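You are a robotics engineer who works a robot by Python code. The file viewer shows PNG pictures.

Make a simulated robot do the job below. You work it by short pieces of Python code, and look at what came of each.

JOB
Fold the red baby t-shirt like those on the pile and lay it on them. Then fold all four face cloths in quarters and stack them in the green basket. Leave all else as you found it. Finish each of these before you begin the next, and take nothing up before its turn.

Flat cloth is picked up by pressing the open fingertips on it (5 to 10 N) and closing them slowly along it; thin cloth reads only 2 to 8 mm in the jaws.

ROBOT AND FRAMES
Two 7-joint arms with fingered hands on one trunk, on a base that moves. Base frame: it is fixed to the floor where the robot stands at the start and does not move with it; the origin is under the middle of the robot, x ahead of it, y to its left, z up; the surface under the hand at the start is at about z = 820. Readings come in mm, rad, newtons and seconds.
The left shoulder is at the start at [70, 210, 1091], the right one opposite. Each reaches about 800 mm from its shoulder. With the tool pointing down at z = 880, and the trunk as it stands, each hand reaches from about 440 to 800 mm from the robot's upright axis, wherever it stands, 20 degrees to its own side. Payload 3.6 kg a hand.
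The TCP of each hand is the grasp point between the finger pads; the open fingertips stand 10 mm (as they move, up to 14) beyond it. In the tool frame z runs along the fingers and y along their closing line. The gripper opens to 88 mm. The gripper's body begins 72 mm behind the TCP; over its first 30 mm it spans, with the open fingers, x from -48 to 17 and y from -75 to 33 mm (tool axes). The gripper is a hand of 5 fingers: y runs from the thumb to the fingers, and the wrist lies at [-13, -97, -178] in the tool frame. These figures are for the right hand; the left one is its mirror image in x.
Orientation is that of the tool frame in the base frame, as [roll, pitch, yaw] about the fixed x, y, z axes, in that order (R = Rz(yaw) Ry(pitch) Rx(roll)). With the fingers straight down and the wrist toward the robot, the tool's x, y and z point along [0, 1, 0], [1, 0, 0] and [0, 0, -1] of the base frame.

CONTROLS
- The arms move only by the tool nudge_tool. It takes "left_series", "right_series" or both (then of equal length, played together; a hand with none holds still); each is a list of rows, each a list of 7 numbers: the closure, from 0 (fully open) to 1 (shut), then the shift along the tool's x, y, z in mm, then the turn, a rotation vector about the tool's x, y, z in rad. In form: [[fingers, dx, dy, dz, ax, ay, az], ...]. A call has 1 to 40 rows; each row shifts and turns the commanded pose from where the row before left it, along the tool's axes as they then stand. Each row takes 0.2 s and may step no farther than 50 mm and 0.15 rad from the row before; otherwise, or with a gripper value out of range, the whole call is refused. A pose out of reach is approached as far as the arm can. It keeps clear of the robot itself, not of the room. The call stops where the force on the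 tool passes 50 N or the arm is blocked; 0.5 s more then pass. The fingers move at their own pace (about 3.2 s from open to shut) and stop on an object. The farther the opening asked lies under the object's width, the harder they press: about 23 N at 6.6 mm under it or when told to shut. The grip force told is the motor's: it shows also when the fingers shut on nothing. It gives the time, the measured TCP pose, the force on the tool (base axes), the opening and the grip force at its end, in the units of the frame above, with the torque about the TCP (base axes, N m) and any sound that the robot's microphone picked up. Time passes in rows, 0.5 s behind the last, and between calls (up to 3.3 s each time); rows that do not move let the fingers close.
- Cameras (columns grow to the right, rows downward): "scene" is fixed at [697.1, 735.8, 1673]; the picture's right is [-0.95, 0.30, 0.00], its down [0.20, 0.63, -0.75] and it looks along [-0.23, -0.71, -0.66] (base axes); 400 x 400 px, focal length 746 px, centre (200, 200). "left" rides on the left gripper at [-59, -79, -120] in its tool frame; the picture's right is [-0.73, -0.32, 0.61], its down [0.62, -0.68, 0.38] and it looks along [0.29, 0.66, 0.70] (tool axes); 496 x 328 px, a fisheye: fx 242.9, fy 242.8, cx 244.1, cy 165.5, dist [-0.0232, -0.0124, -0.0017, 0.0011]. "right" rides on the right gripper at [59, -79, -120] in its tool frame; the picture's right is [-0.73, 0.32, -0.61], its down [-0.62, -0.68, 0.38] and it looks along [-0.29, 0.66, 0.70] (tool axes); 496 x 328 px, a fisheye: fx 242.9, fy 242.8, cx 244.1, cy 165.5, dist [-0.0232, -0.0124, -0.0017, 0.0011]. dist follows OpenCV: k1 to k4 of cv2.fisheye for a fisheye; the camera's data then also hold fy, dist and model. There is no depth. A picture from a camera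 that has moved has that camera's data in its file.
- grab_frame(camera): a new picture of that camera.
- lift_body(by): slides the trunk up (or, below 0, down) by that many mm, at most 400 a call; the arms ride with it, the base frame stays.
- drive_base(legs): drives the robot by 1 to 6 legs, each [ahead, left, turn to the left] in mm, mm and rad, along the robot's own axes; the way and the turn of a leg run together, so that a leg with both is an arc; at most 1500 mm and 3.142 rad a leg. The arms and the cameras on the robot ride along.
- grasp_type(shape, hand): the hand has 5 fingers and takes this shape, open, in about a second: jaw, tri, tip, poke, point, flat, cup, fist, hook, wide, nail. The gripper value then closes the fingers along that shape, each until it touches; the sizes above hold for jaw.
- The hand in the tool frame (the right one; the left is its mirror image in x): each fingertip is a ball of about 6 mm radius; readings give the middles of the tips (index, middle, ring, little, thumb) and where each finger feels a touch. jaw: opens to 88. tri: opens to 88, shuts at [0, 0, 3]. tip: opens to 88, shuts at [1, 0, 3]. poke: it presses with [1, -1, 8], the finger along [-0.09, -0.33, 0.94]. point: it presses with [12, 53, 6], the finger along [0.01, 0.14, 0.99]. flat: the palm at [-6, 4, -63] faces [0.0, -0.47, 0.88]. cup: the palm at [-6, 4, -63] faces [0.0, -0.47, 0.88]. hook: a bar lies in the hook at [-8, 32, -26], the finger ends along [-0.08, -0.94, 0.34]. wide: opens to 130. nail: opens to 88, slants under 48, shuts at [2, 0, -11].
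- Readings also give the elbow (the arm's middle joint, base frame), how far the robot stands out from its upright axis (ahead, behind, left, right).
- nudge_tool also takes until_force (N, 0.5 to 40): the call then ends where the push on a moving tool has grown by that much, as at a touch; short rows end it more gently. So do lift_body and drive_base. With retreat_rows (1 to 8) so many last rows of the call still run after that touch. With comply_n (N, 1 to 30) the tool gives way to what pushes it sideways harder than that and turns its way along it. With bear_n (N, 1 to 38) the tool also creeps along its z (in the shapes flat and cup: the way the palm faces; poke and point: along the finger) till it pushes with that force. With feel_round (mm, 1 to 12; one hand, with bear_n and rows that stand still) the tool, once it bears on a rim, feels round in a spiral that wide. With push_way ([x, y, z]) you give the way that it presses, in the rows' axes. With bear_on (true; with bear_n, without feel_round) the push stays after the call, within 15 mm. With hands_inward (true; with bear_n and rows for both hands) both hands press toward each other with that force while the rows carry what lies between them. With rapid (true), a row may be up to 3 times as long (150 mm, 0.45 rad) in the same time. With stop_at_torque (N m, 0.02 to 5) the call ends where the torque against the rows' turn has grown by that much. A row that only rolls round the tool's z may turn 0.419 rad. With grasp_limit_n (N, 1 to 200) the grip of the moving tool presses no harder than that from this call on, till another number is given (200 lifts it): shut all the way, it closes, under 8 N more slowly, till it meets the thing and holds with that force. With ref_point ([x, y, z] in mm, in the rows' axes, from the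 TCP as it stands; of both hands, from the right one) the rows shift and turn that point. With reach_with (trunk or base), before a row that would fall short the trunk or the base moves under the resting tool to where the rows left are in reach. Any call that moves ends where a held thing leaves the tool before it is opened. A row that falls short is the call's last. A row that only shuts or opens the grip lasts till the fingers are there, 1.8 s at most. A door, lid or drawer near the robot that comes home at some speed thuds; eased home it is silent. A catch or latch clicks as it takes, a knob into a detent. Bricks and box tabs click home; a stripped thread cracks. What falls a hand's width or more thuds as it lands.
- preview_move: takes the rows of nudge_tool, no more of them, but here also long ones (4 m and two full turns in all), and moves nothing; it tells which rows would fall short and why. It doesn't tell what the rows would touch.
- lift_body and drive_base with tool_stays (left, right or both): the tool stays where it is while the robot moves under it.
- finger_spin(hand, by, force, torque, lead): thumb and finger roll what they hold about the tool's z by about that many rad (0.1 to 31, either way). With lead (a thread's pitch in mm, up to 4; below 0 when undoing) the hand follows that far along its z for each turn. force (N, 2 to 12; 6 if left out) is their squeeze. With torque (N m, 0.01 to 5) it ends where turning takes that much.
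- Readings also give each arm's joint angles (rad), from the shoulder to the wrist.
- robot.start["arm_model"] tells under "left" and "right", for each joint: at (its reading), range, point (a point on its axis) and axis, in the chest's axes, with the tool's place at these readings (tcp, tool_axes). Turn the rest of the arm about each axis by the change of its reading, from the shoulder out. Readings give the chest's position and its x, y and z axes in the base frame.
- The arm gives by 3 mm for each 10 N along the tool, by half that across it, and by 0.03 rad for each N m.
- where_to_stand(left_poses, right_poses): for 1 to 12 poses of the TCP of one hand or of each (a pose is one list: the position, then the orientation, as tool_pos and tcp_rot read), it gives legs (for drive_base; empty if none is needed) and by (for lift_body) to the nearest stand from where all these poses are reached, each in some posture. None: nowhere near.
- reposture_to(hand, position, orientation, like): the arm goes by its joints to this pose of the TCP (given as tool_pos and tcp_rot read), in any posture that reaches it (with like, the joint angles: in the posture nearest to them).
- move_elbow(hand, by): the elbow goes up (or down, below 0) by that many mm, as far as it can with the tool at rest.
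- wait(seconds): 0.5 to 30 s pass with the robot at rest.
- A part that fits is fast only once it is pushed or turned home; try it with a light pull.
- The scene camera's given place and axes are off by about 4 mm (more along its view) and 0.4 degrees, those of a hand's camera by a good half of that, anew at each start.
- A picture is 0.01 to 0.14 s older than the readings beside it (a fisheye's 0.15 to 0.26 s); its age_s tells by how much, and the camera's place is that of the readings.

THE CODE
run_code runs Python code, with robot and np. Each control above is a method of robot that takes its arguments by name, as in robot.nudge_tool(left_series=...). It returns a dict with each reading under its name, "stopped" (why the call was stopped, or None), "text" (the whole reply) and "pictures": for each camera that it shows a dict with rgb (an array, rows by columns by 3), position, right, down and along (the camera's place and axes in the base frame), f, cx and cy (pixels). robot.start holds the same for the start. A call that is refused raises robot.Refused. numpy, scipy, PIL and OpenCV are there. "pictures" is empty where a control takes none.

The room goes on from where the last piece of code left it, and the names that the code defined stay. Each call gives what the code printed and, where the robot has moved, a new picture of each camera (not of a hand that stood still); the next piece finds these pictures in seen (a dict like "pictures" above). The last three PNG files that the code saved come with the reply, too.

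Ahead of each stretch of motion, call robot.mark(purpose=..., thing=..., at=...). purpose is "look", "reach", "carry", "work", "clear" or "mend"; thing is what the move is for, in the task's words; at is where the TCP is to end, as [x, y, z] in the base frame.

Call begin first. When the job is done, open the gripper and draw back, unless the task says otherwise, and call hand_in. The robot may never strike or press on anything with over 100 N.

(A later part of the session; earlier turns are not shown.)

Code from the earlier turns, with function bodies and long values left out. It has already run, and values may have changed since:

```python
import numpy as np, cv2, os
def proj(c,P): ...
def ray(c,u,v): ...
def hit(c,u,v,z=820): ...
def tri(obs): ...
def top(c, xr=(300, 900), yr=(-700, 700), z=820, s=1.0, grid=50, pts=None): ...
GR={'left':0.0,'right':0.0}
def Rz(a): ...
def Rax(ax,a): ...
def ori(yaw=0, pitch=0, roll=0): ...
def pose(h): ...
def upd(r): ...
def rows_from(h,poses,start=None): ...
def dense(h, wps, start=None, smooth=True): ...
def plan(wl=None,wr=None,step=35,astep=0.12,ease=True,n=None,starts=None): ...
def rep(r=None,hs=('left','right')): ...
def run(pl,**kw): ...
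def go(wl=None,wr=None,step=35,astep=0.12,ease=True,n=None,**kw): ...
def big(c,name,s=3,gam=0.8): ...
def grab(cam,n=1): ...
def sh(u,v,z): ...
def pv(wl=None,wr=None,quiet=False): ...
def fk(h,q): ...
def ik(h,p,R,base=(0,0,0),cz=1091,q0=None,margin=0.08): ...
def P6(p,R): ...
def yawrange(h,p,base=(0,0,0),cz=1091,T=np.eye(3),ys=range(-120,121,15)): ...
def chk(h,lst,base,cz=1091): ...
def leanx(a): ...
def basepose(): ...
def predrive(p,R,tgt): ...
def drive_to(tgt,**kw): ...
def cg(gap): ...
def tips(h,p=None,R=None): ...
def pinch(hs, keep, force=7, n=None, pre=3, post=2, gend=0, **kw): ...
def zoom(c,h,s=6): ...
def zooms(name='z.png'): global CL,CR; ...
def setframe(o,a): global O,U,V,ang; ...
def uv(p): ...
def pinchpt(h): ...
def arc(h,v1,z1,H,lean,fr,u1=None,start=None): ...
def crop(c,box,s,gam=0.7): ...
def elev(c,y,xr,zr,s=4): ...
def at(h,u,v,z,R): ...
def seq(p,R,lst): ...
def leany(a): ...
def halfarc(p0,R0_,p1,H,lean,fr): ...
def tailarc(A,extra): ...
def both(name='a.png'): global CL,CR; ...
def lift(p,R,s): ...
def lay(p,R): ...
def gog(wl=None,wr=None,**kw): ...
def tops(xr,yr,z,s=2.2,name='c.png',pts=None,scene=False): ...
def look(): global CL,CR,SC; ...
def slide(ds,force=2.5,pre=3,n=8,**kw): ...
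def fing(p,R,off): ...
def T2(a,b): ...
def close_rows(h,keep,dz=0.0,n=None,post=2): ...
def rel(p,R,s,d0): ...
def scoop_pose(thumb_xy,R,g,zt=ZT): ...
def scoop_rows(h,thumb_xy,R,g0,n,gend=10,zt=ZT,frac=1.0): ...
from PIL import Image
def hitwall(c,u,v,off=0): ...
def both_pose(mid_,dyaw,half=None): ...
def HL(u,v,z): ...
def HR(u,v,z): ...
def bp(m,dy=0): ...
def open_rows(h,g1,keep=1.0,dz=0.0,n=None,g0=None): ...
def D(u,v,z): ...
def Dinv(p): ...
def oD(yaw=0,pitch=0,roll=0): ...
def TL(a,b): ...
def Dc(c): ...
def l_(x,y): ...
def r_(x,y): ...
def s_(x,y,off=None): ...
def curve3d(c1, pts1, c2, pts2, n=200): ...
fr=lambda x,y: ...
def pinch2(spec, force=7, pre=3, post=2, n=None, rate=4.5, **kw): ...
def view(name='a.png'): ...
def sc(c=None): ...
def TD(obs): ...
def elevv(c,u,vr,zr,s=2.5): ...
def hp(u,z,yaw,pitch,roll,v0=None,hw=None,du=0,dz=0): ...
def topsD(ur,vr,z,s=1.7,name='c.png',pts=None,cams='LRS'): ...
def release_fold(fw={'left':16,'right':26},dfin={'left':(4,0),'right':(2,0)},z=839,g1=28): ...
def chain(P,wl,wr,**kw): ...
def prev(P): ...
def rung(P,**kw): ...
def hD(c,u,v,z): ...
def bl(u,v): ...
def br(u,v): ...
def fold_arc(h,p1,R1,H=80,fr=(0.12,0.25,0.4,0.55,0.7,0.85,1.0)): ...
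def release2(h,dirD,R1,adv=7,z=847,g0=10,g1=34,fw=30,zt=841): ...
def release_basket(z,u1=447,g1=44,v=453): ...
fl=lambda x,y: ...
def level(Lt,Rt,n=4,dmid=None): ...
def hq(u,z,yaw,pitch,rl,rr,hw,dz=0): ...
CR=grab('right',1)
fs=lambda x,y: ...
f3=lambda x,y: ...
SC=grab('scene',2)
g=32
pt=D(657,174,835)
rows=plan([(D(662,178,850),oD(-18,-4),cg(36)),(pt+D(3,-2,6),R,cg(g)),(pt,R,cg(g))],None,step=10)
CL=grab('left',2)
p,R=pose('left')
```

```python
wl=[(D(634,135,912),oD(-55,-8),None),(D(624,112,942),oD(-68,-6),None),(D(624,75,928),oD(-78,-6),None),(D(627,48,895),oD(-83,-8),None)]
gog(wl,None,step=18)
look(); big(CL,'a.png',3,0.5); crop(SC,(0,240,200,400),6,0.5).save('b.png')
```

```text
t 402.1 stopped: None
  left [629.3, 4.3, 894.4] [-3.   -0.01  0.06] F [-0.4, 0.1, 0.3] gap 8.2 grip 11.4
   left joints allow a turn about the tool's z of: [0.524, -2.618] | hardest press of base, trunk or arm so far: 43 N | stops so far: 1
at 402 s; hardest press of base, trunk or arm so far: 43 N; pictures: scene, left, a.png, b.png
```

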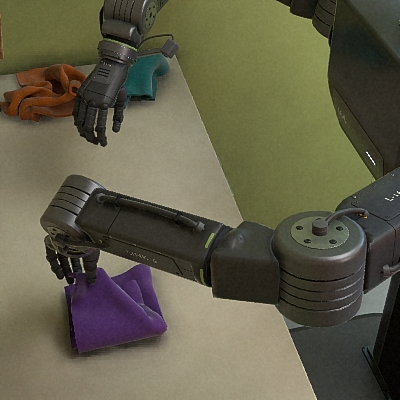

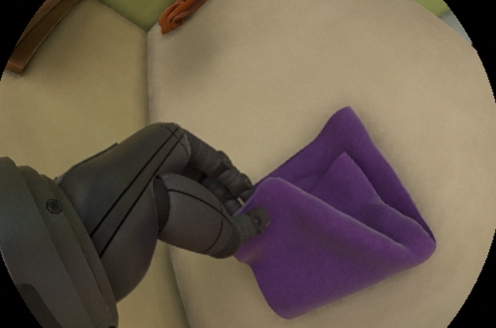

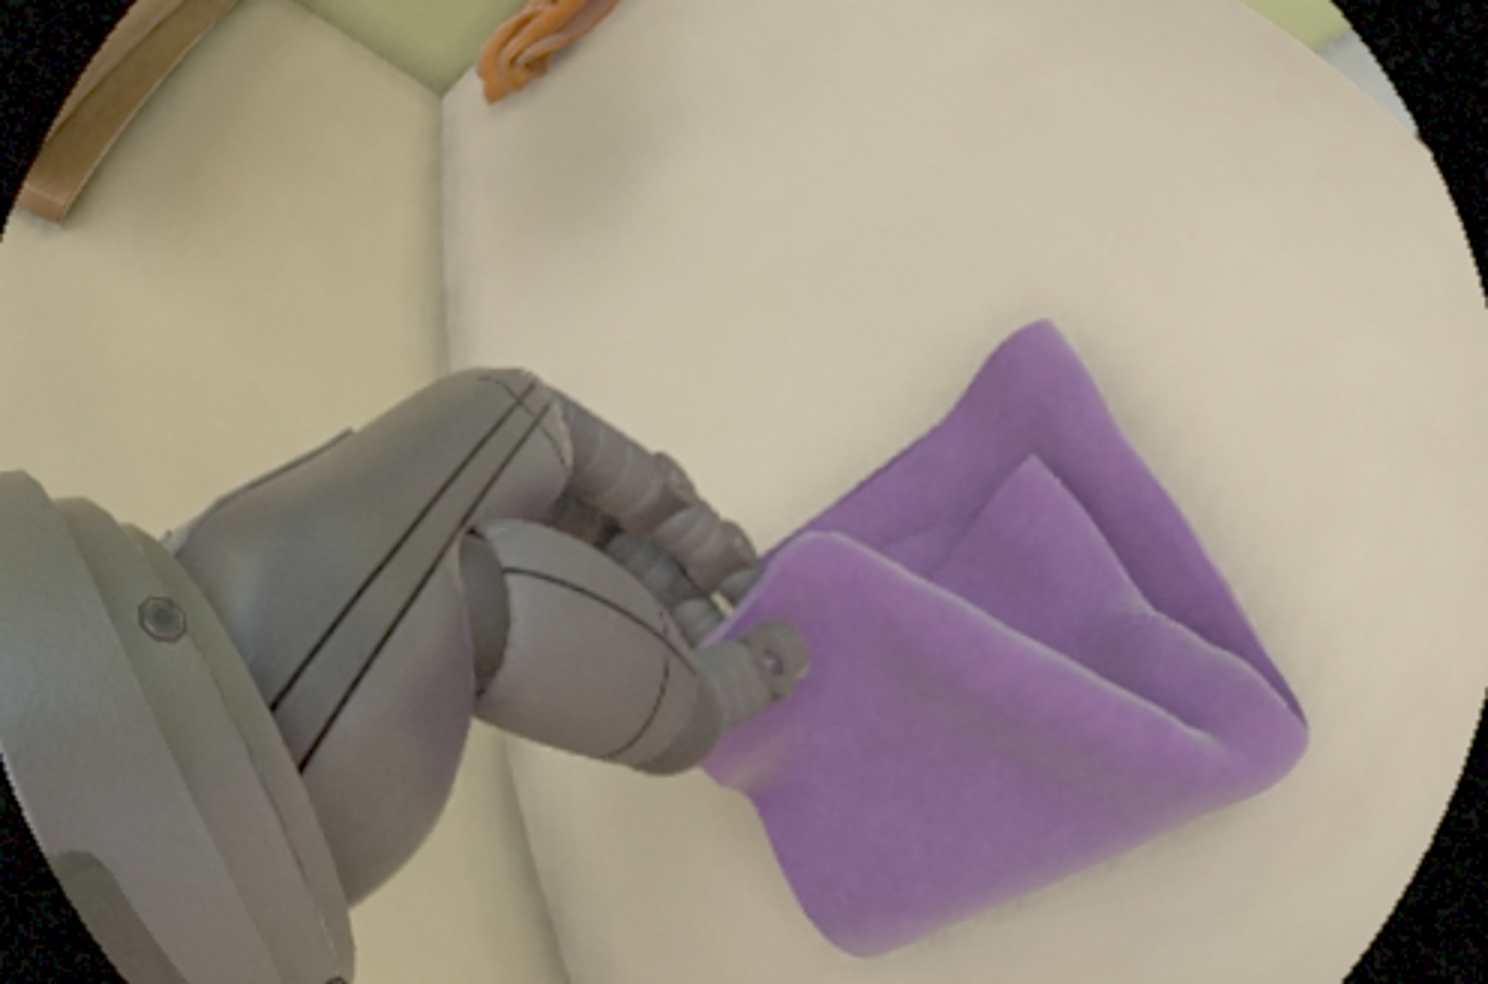

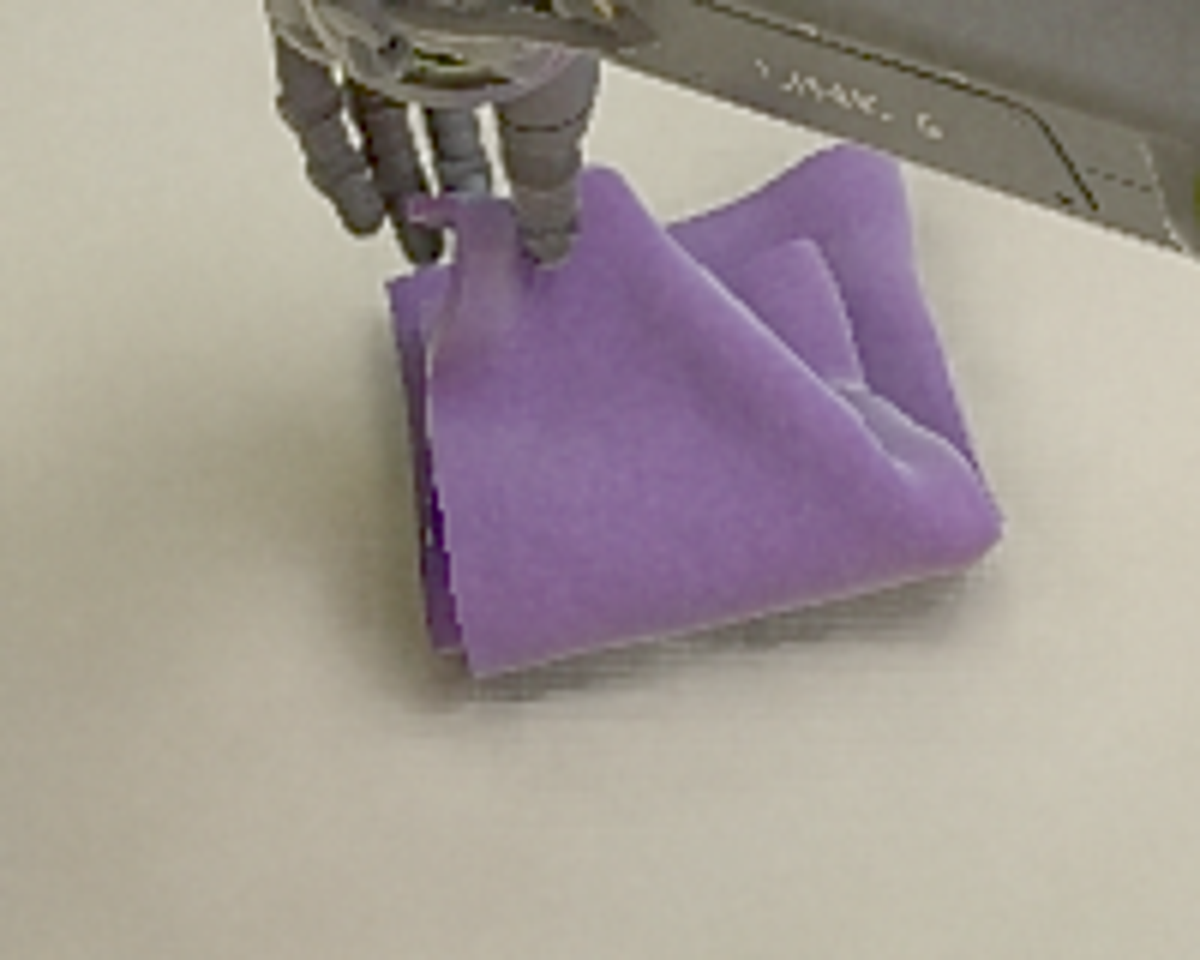

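```python
fs=lambda x,y:(x/6-.5,240+y/6-.5)
for nm,a,b in [('crease',(1035,455),(808,240)),('ridge',(820,535),(605,168)),('near corner',(1045,320),(865,145)),('C',(1305,735),(1000,525)),('S',(860,955),(475,675))]:
    print(nm,TD([(CL,*f3(*a)),(sc(),*fs(*b))]))
print('far corner',hD(sc(),*fs(388,285),826), Dinv(pose('left')[0]))
topsD((480,720),(-50,190),836,s=3,name='c.png',cams='LS')
```

```text
crease (array([558.9,  27.9, 849.4]), [0.5, 0.5])
ridge (array([605.8,  36.2, 895.7]), [0.1, 0.1])
near corner (array([536.5,  -7.8, 842. ]), [1.6, 1.6])
C (array([531.5, 124.3, 846.6]), [1.5, 1.5])
S (array([657.6, 129. , 839.2]), [4.4, 4.4])
far corner [661.4  -3.2 826. ] [627.46710399  48.18727434 894.4       ]
at 402 s; hardest press of base, trunk or arm so far: 43 N; pictures: c.png
```

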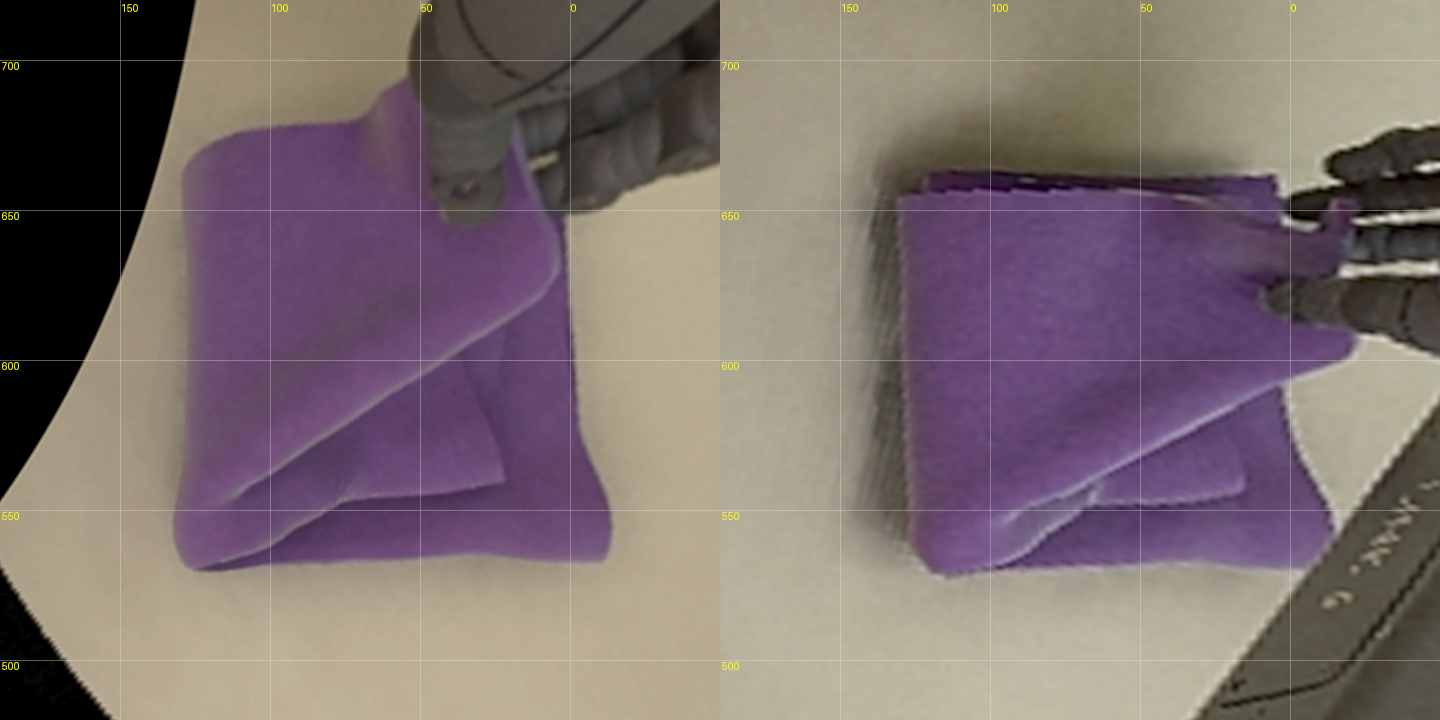

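```python
wl=[(D(618,38,880),oD(-88,-8),None),(D(618,24,862),oD(-90,-8),None),(D(628,16,855),oD(-90,-8),None)]
gog(wl,None,step=12)
look(); big(CL,'a.png',3,0.5); topsD((480,720),(-50,190),840,s=3,name='c.png',cams='LS')
```

```text
t 403.9 stopped: None
  left [627.3, -27.8, 854.9] [-3.    0.   -0.08] F [-0.8, 0.5, 0.9] gap 7.5 grip 12.4
   left joints allow a turn about the tool's z of: [0.524, -2.793] | hardest press of base, trunk or arm so far: 43 N | stops so far: 1
at 404 s; hardest press of base, trunk or arm so far: 43 N; pictures: scene, left, a.png, c.png
```

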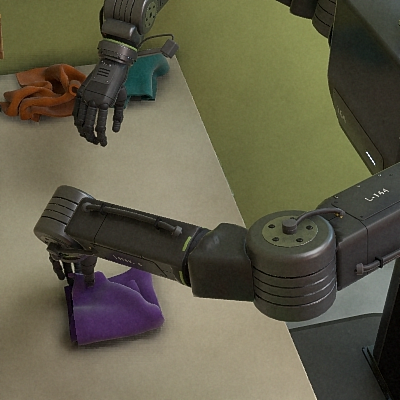

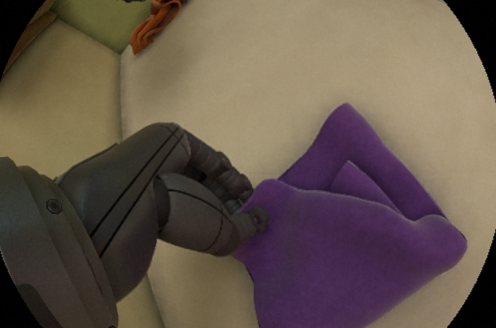

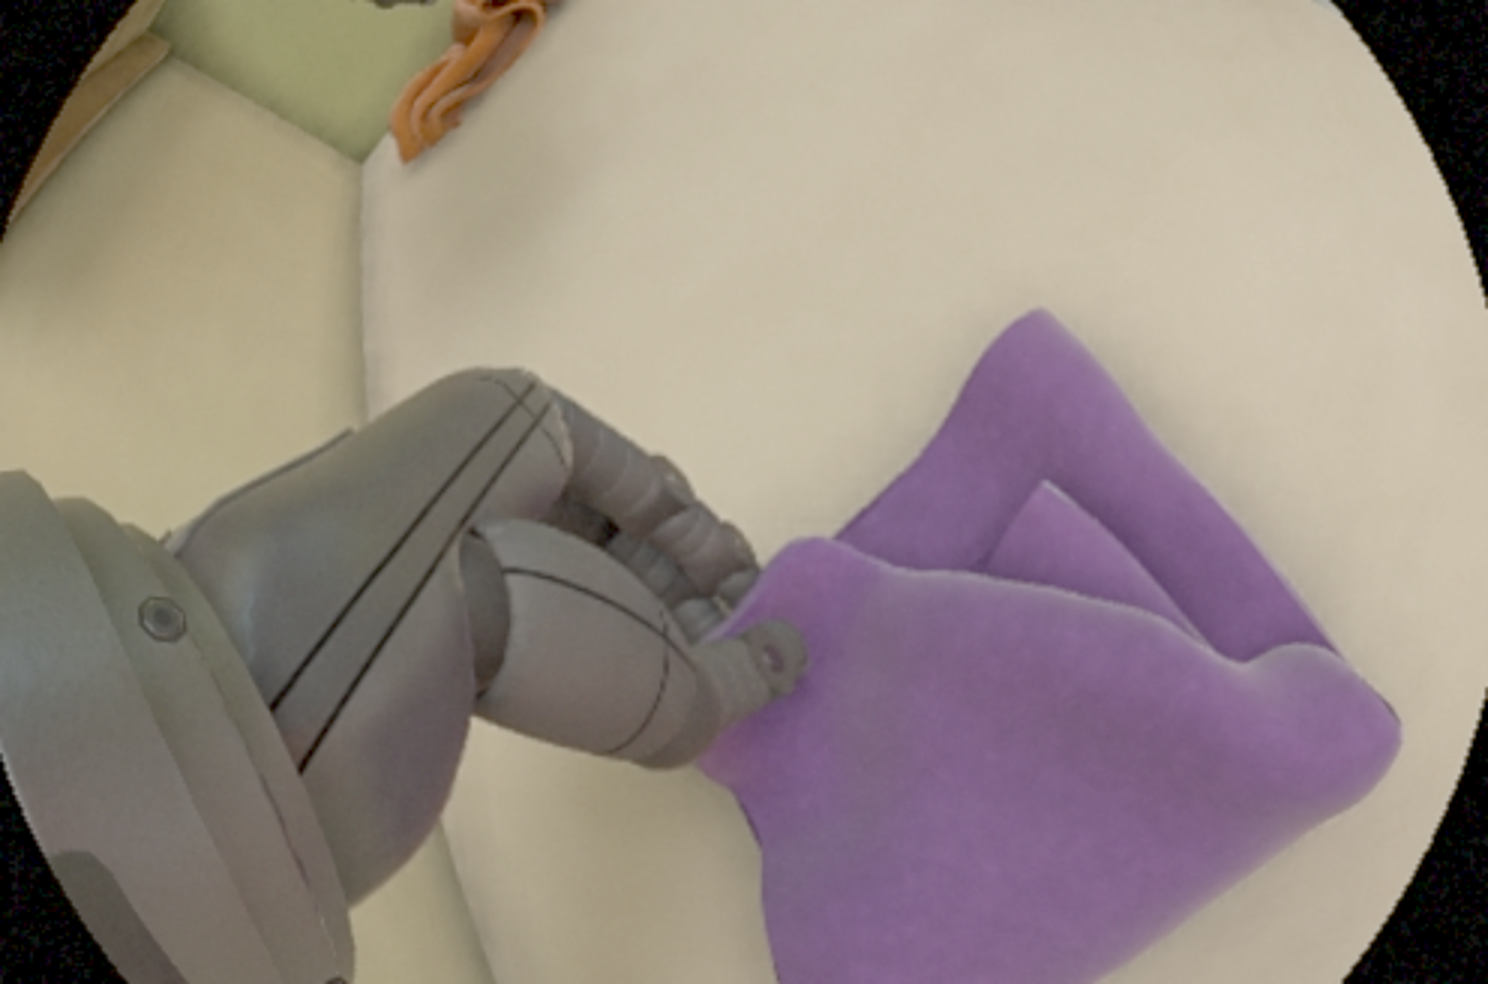

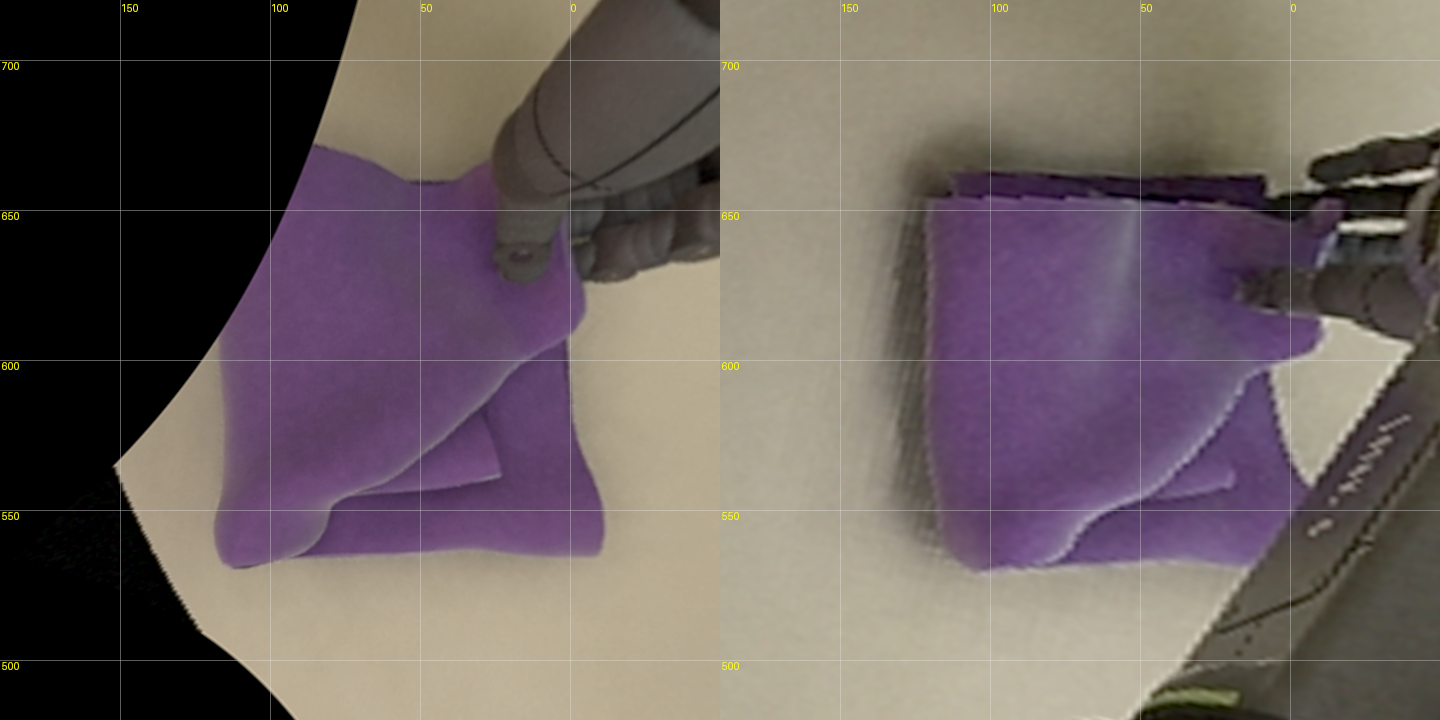

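```python
o=release2('left',(0.05,-1.0),oD(-90,2),adv=1,z=852,fw=10,zt=853,g0=7,g1=28)
pr,Rr=pose('right')
P={'left':o,'right':[(pr,Rr,GR['right'])]*len(o)}
wl=[(D(625,50,915),oD(-80,4),None),(D(600,160,935),oD(-60,8),None),(D(580,205,935),oD(-50,10),cg(40))]
wr=[(D(555,-190,940),oD(45,5),None),(D(555,-60,915),oD(22,5),cg(22)),(D(560,30,885),oD(10,4),cg(20))]
P=chain(P,wl,wr,step=32,astep=0.14)
robot.mark(purpose='mend',thing='pleat in the purple face cloth',at=[float(v) for v in D(562,33,846)])
rung(P)
both(); SC=grab('scene',2); topsD((490,690),(-40,160),846,s=3,name='c.png')
```

```text
t 409.2 stopped: None
  left [591.7, 165.1, 934.7] [2.97 0.   0.63] F [0.7, -1.2, 1.2] gap 38.6 grip 0.1
  right [560.8, -8.2, 885.1] [3.07 0.   1.67] F [-0.6, -0.3, 0.0] gap 19.6 grip 0.0
   left joints allow a turn about the tool's z of: [1.047, -2.618] | right joints allow a turn about the tool's z of: [1.047, -2.269] | hardest press of base, trunk or arm so far: 43 N | stops so far: 1
at 409 s; hardest press of base, trunk or arm so far: 43 N; pictures: scene, right, left, a.png, c.png
```

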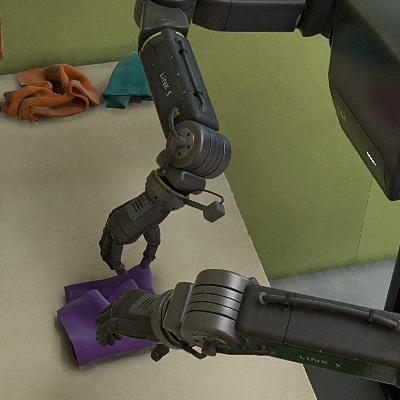

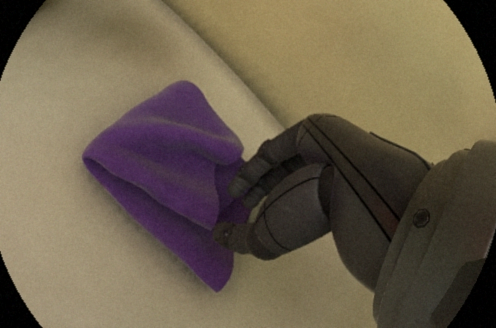

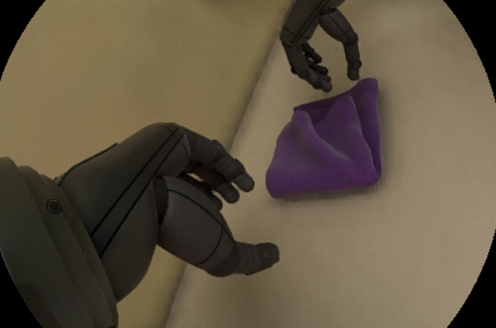

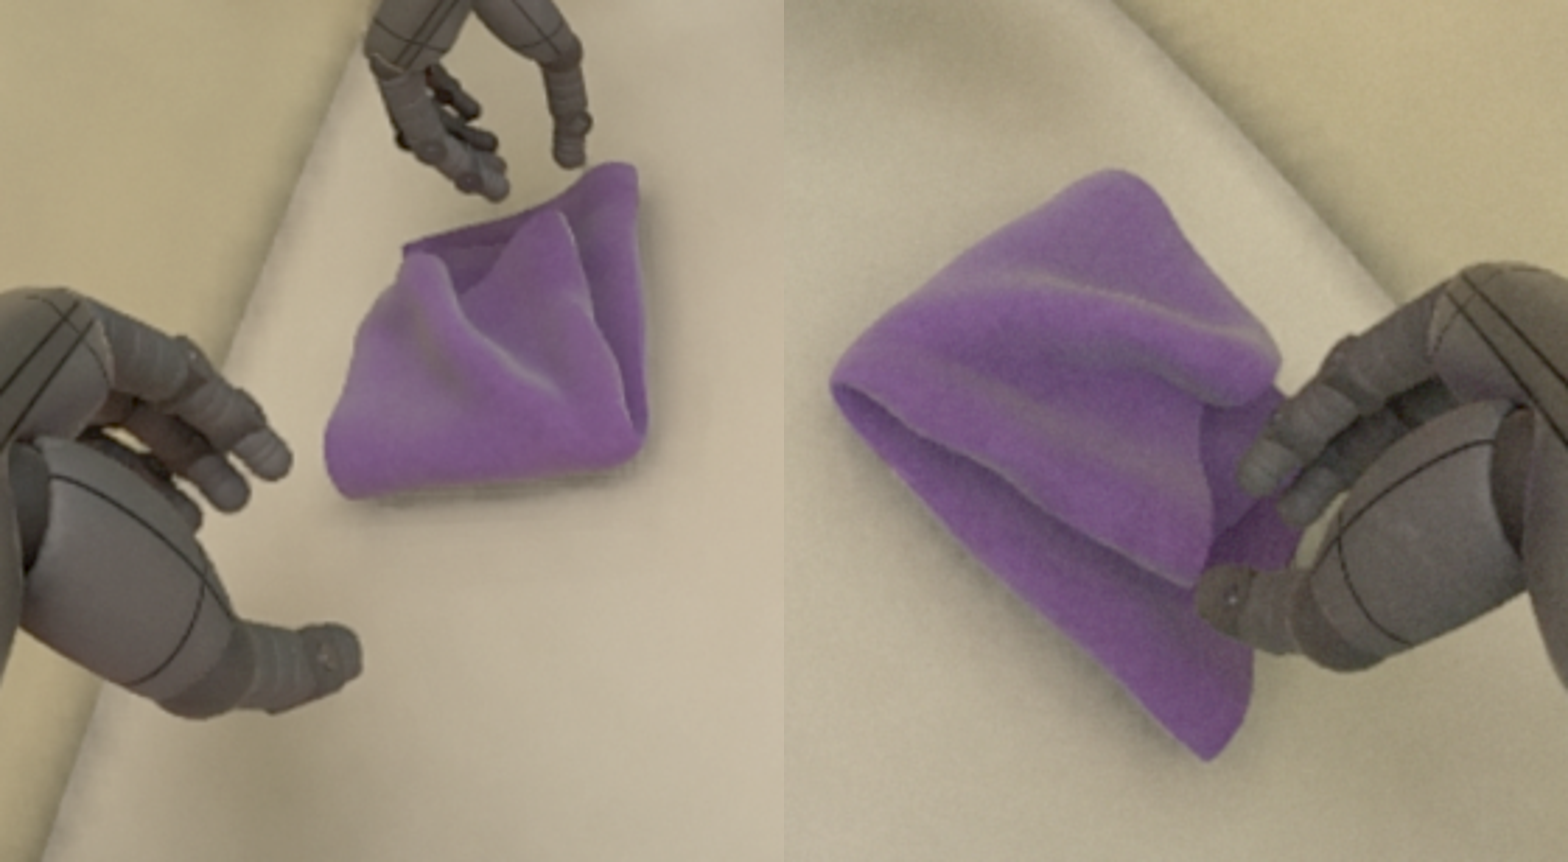

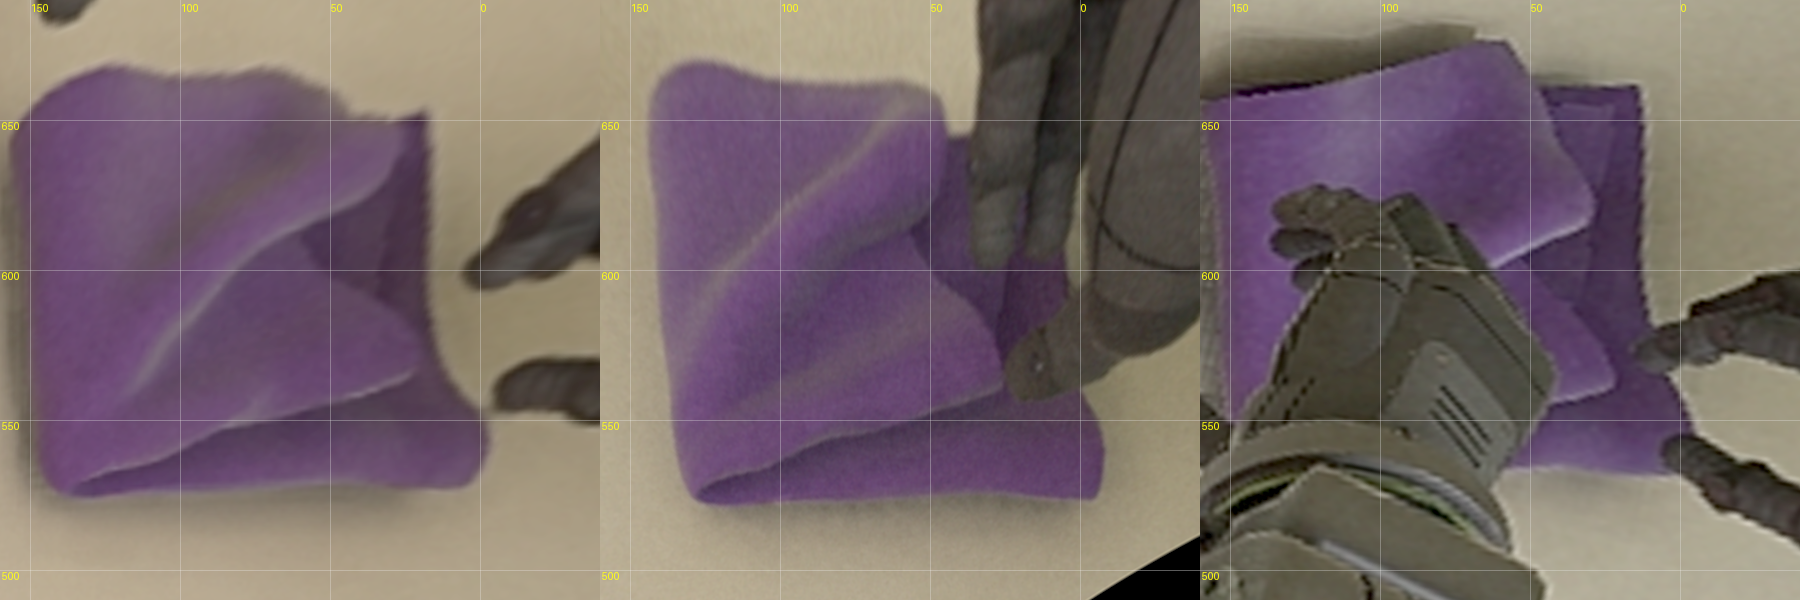

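```python
import inspect
look(); view('a.png'); topsD((480,720),(-60,220),842,s=2.2,name='c.png')
print(pose('left'),pose('right'),GR)
```

```text
(array([591.7, 165.1, 934.7]), array([[ 0.80861261,  0.57981357,  0.09980919],
       [ 0.58833379, -0.79601657, -0.14220048],
       [-0.003     ,  0.17370622, -0.98479295]])) (array([560.8,  -8.2, 885.1]), array([[-0.10301974,  0.99231194,  0.06858531],
       [ 0.99467127,  0.103051  ,  0.00309156],
       [-0.00399999,  0.06853833, -0.99764046]])) {'left': 0.5454545454545454, 'right': 0.7727272727272727}
at 409 s; hardest press of base, trunk or arm so far: 43 N; pictures: c.png
```

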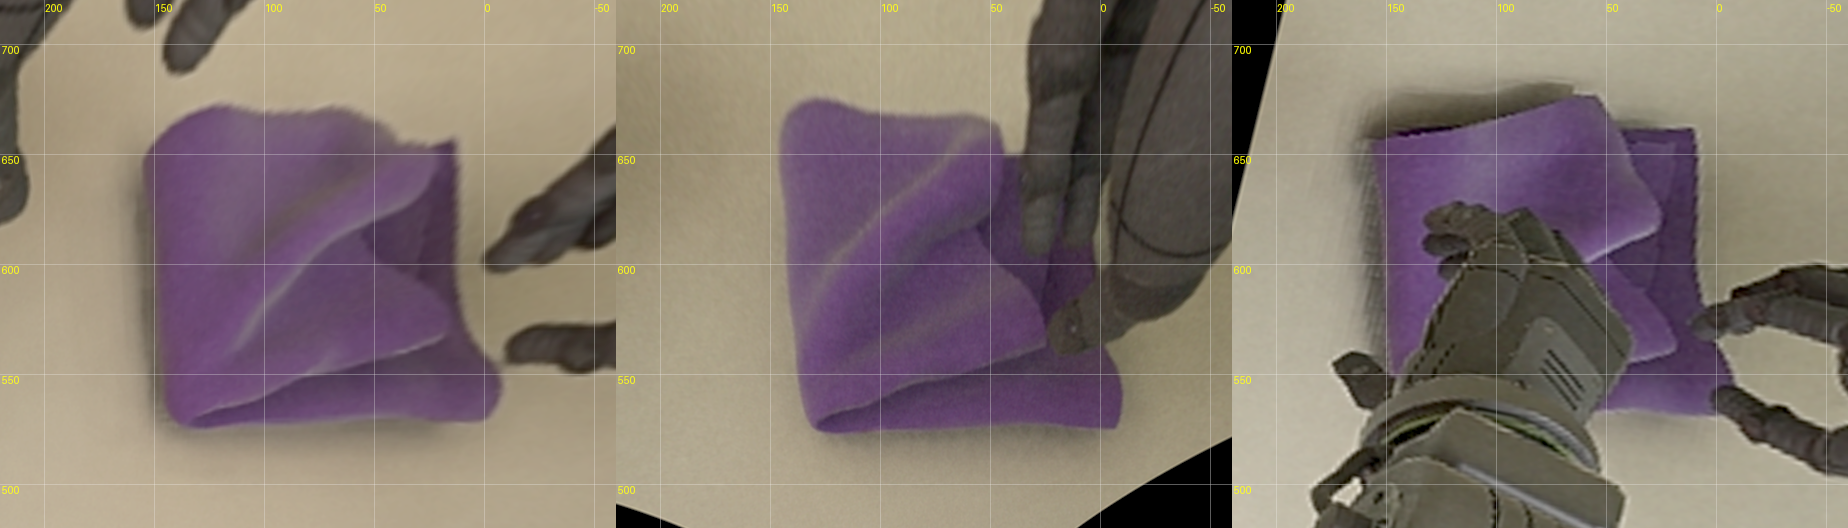

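View /tmp/a.png

```text
The path /tmp/a.png does not exist. Please provide a valid path.
```

```python
import os; print(os.getcwd())
view('a.png')
a=crop(CL,(200,90,360,250),5.5,0.6); b=crop(CR,(150,100,330,280),4.9,0.6)
Image.fromarray(np.hstack([np.array(a)[:880],np.array(b)[:880]])).save('b.png')
```

```text
/workdir/runs/start0
at 409 s; hardest press of base, trunk or arm so far: 43 N; pictures: b.png
```

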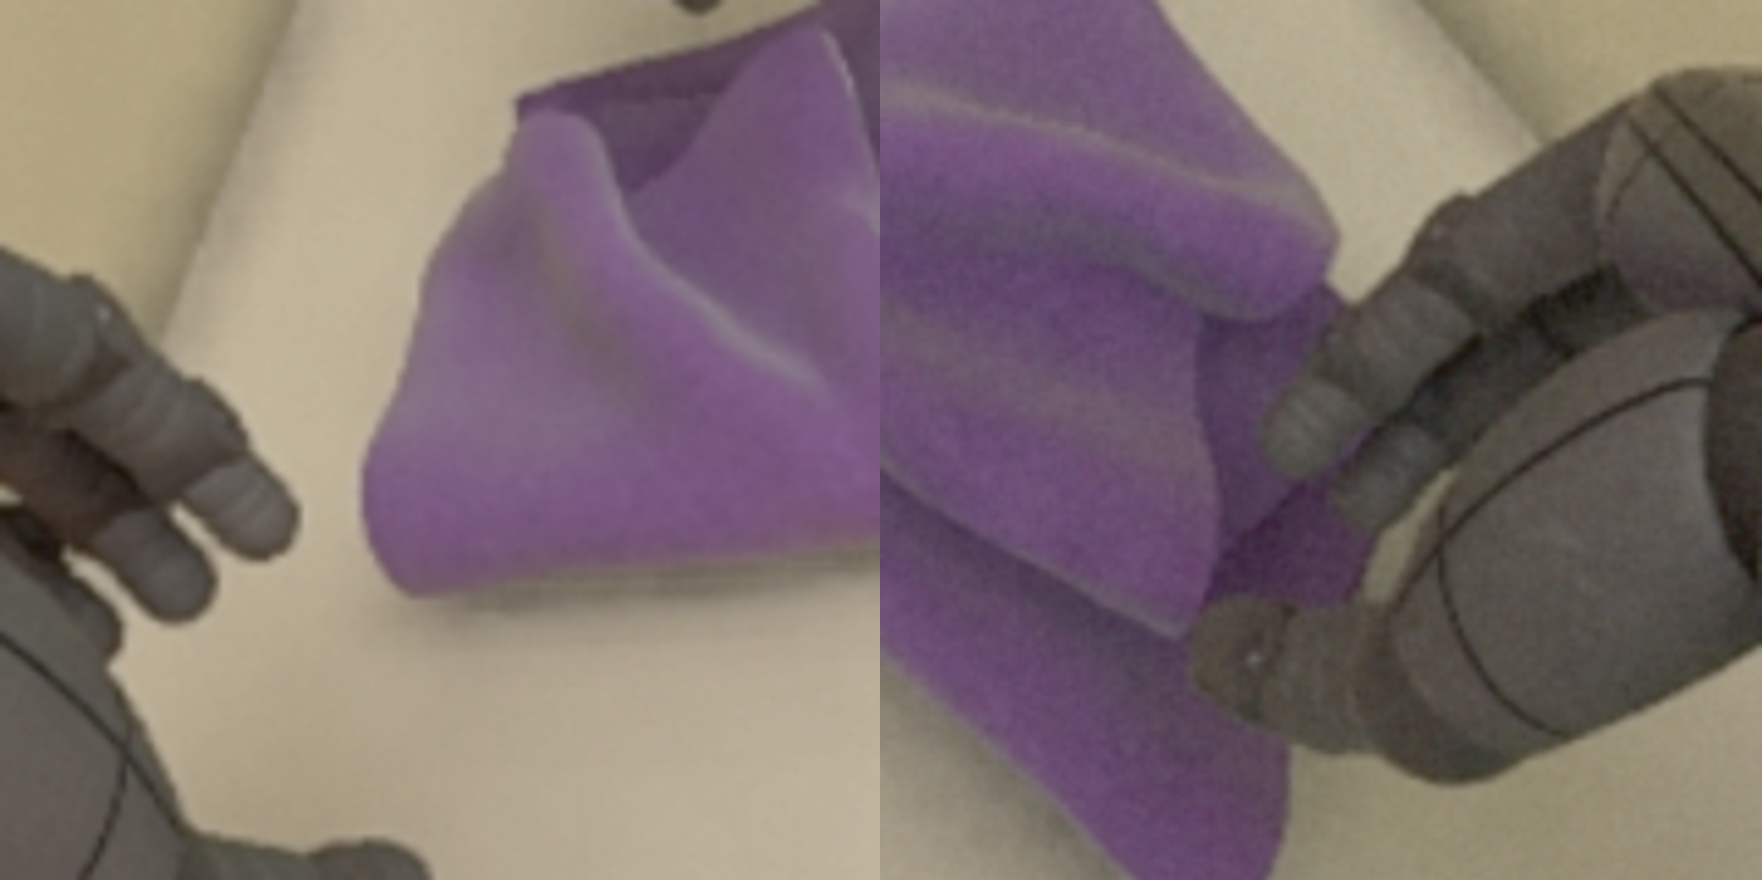

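```python
robot.mark(purpose='mend',thing='pleat in the purple face cloth',at=[float(x) for x in D(565,38,846)])
gog(None,[(D(563,35,865),oD(12,4),cg(26)),(D(565,38,846),oD(12,4),cg(26))],step=16)
p,R=pose('right')
rows=[[float(cg(g)),0,0,0,0,0,0] for g in (20,15,10,5,0,0,0)]
r=upd(robot.nudge_tool(right_series=rows,grasp_limit_n=8)); GR['right']=1.0; rep(r,('right',))
look(); topsD((480,720),(-60,220),846,s=2.2,name='c.png')
a=crop(CL,(200,70,400,270),4.4,0.6); b=crop(CR,(130,100,330,300),4.4,0.6)
Image.fromarray(np.hstack([np.array(a)[:880],np.array(b)[:880]])).save('b.png')
```

```text
t 410.6 stopped: None
  right [566.2, -1.2, 846.3] [ 3.07 -0.    1.71] F [-0.8, -0.5, 0.2] gap 24.1 grip 0.0
   right joints allow a turn about the tool's z of: [1.047, -0.873] | hardest press of base, trunk or arm so far: 43 N | stops so far: 1
t 412.3 stopped: None
  right [566.2, -1.1, 846.2] [ 3.07 -0.    1.71] F [-0.4, -0.4, 0.2] gap 13.4 grip 8.2
   left_mean force: [0.36, -0.96, 1.08] | right_mean force: [-0.39, -0.25, 0.23] | right joints allow a turn about the tool's z of: [1.047, -0.873] | hardest press of base, trunk or arm so far: 43 N | stops so far: 1
at 412 s; hardest press of base, trunk or arm so far: 43 N; pictures: scene, right, c.png, b.png
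```

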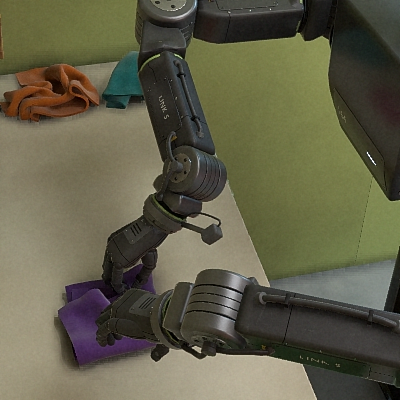

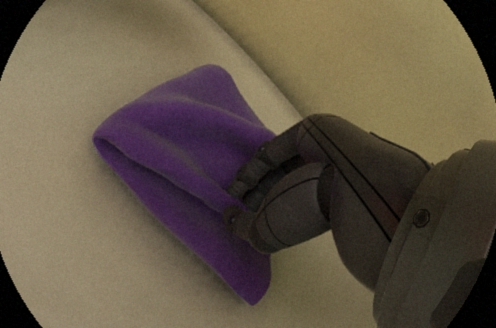

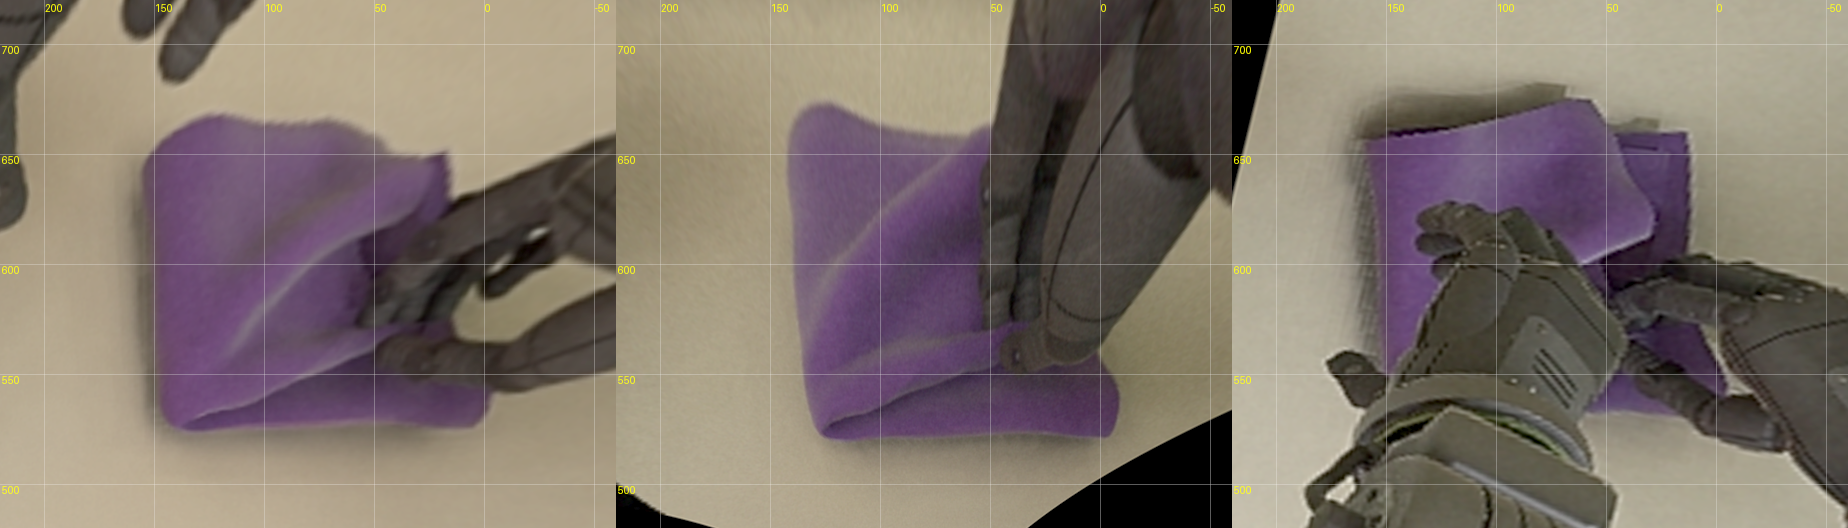

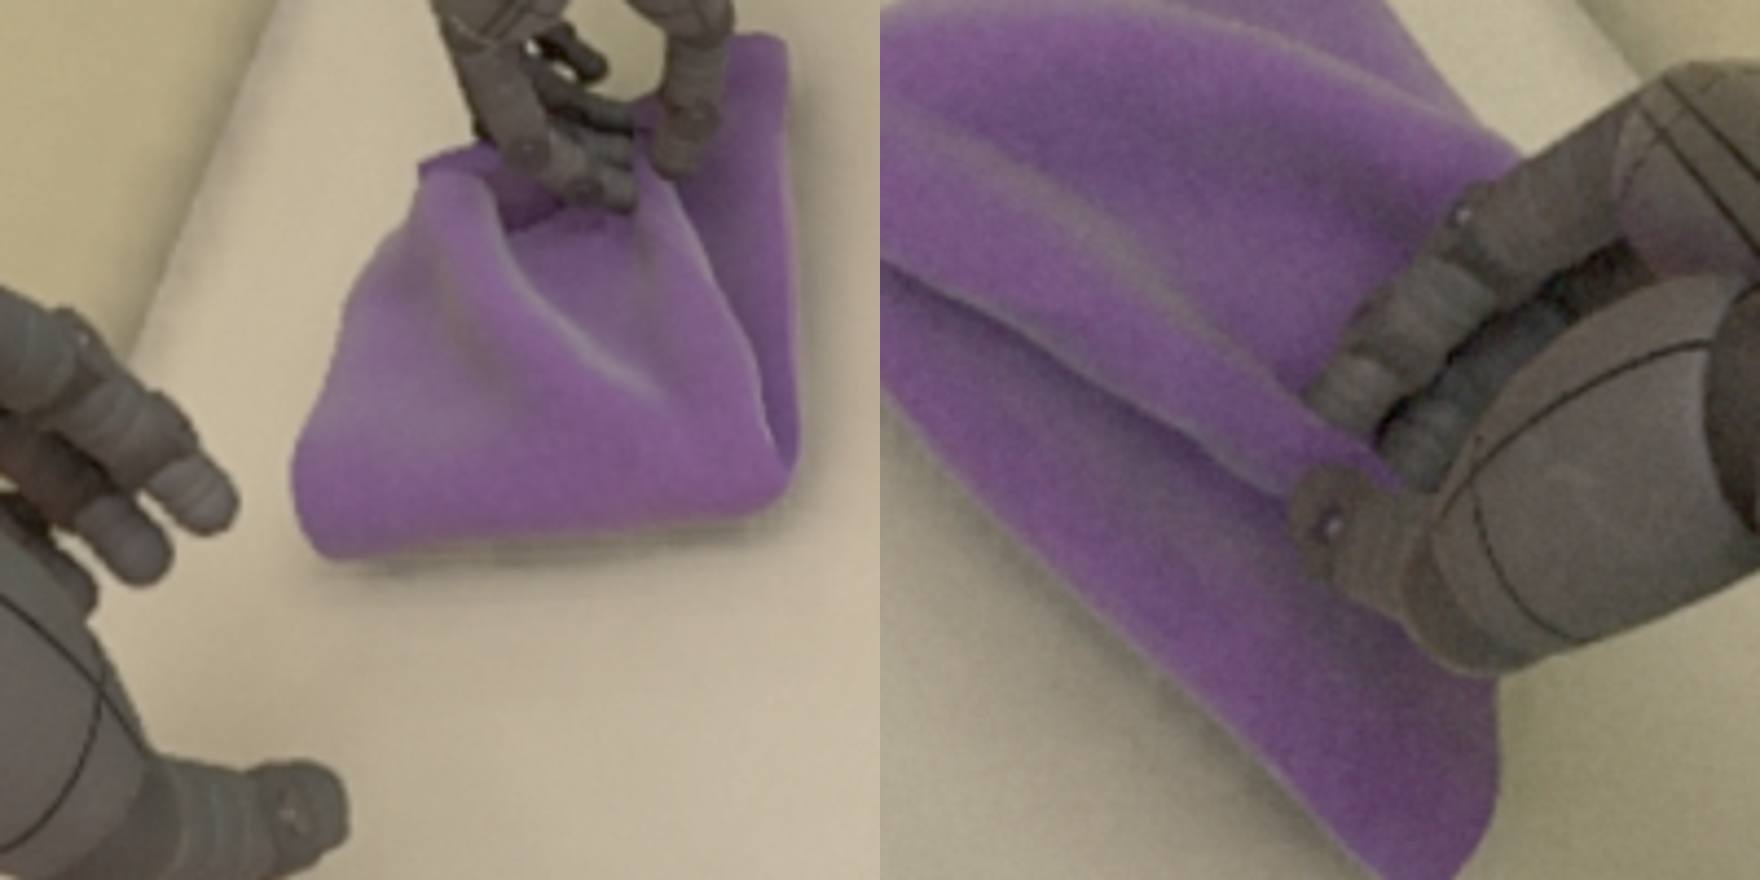

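```python
robot.mark(purpose='mend',thing='pleat in the purple face cloth',at=[float(x) for x in D(532,18,852)])
gog(None,[(D(556,33,853),oD(10,4),1.0),(D(542,24,855),oD(5,4),1.0),(D(532,18,853),oD(0,4),1.0)],step=10)
look(); topsD((480,720),(-60,220),846,s=2.2,name='c.png')
a=crop(CL,(200,70,400,270),4.4,0.6); b=crop(CR,(130,70,330,270),4.4,0.6)
Image.fromarray(np.hstack([np.array(a)[:880],np.array(b)[:880]])).save('b.png')
```

```text
t 414.2 stopped: None
  right [532.1, -19.0, 852.6] [ 3.07 -0.    1.5 ] F [-0.2, 0.3, -0.5] gap 8.3 grip 8.2
   right joints allow a turn about the tool's z of: [0.873, -1.222] | hardest press of base, trunk or arm so far: 43 N | stops so far: 1
at 414 s; hardest press of base, trunk or arm so far: 43 N; pictures: scene, right, c.png, b.png
```

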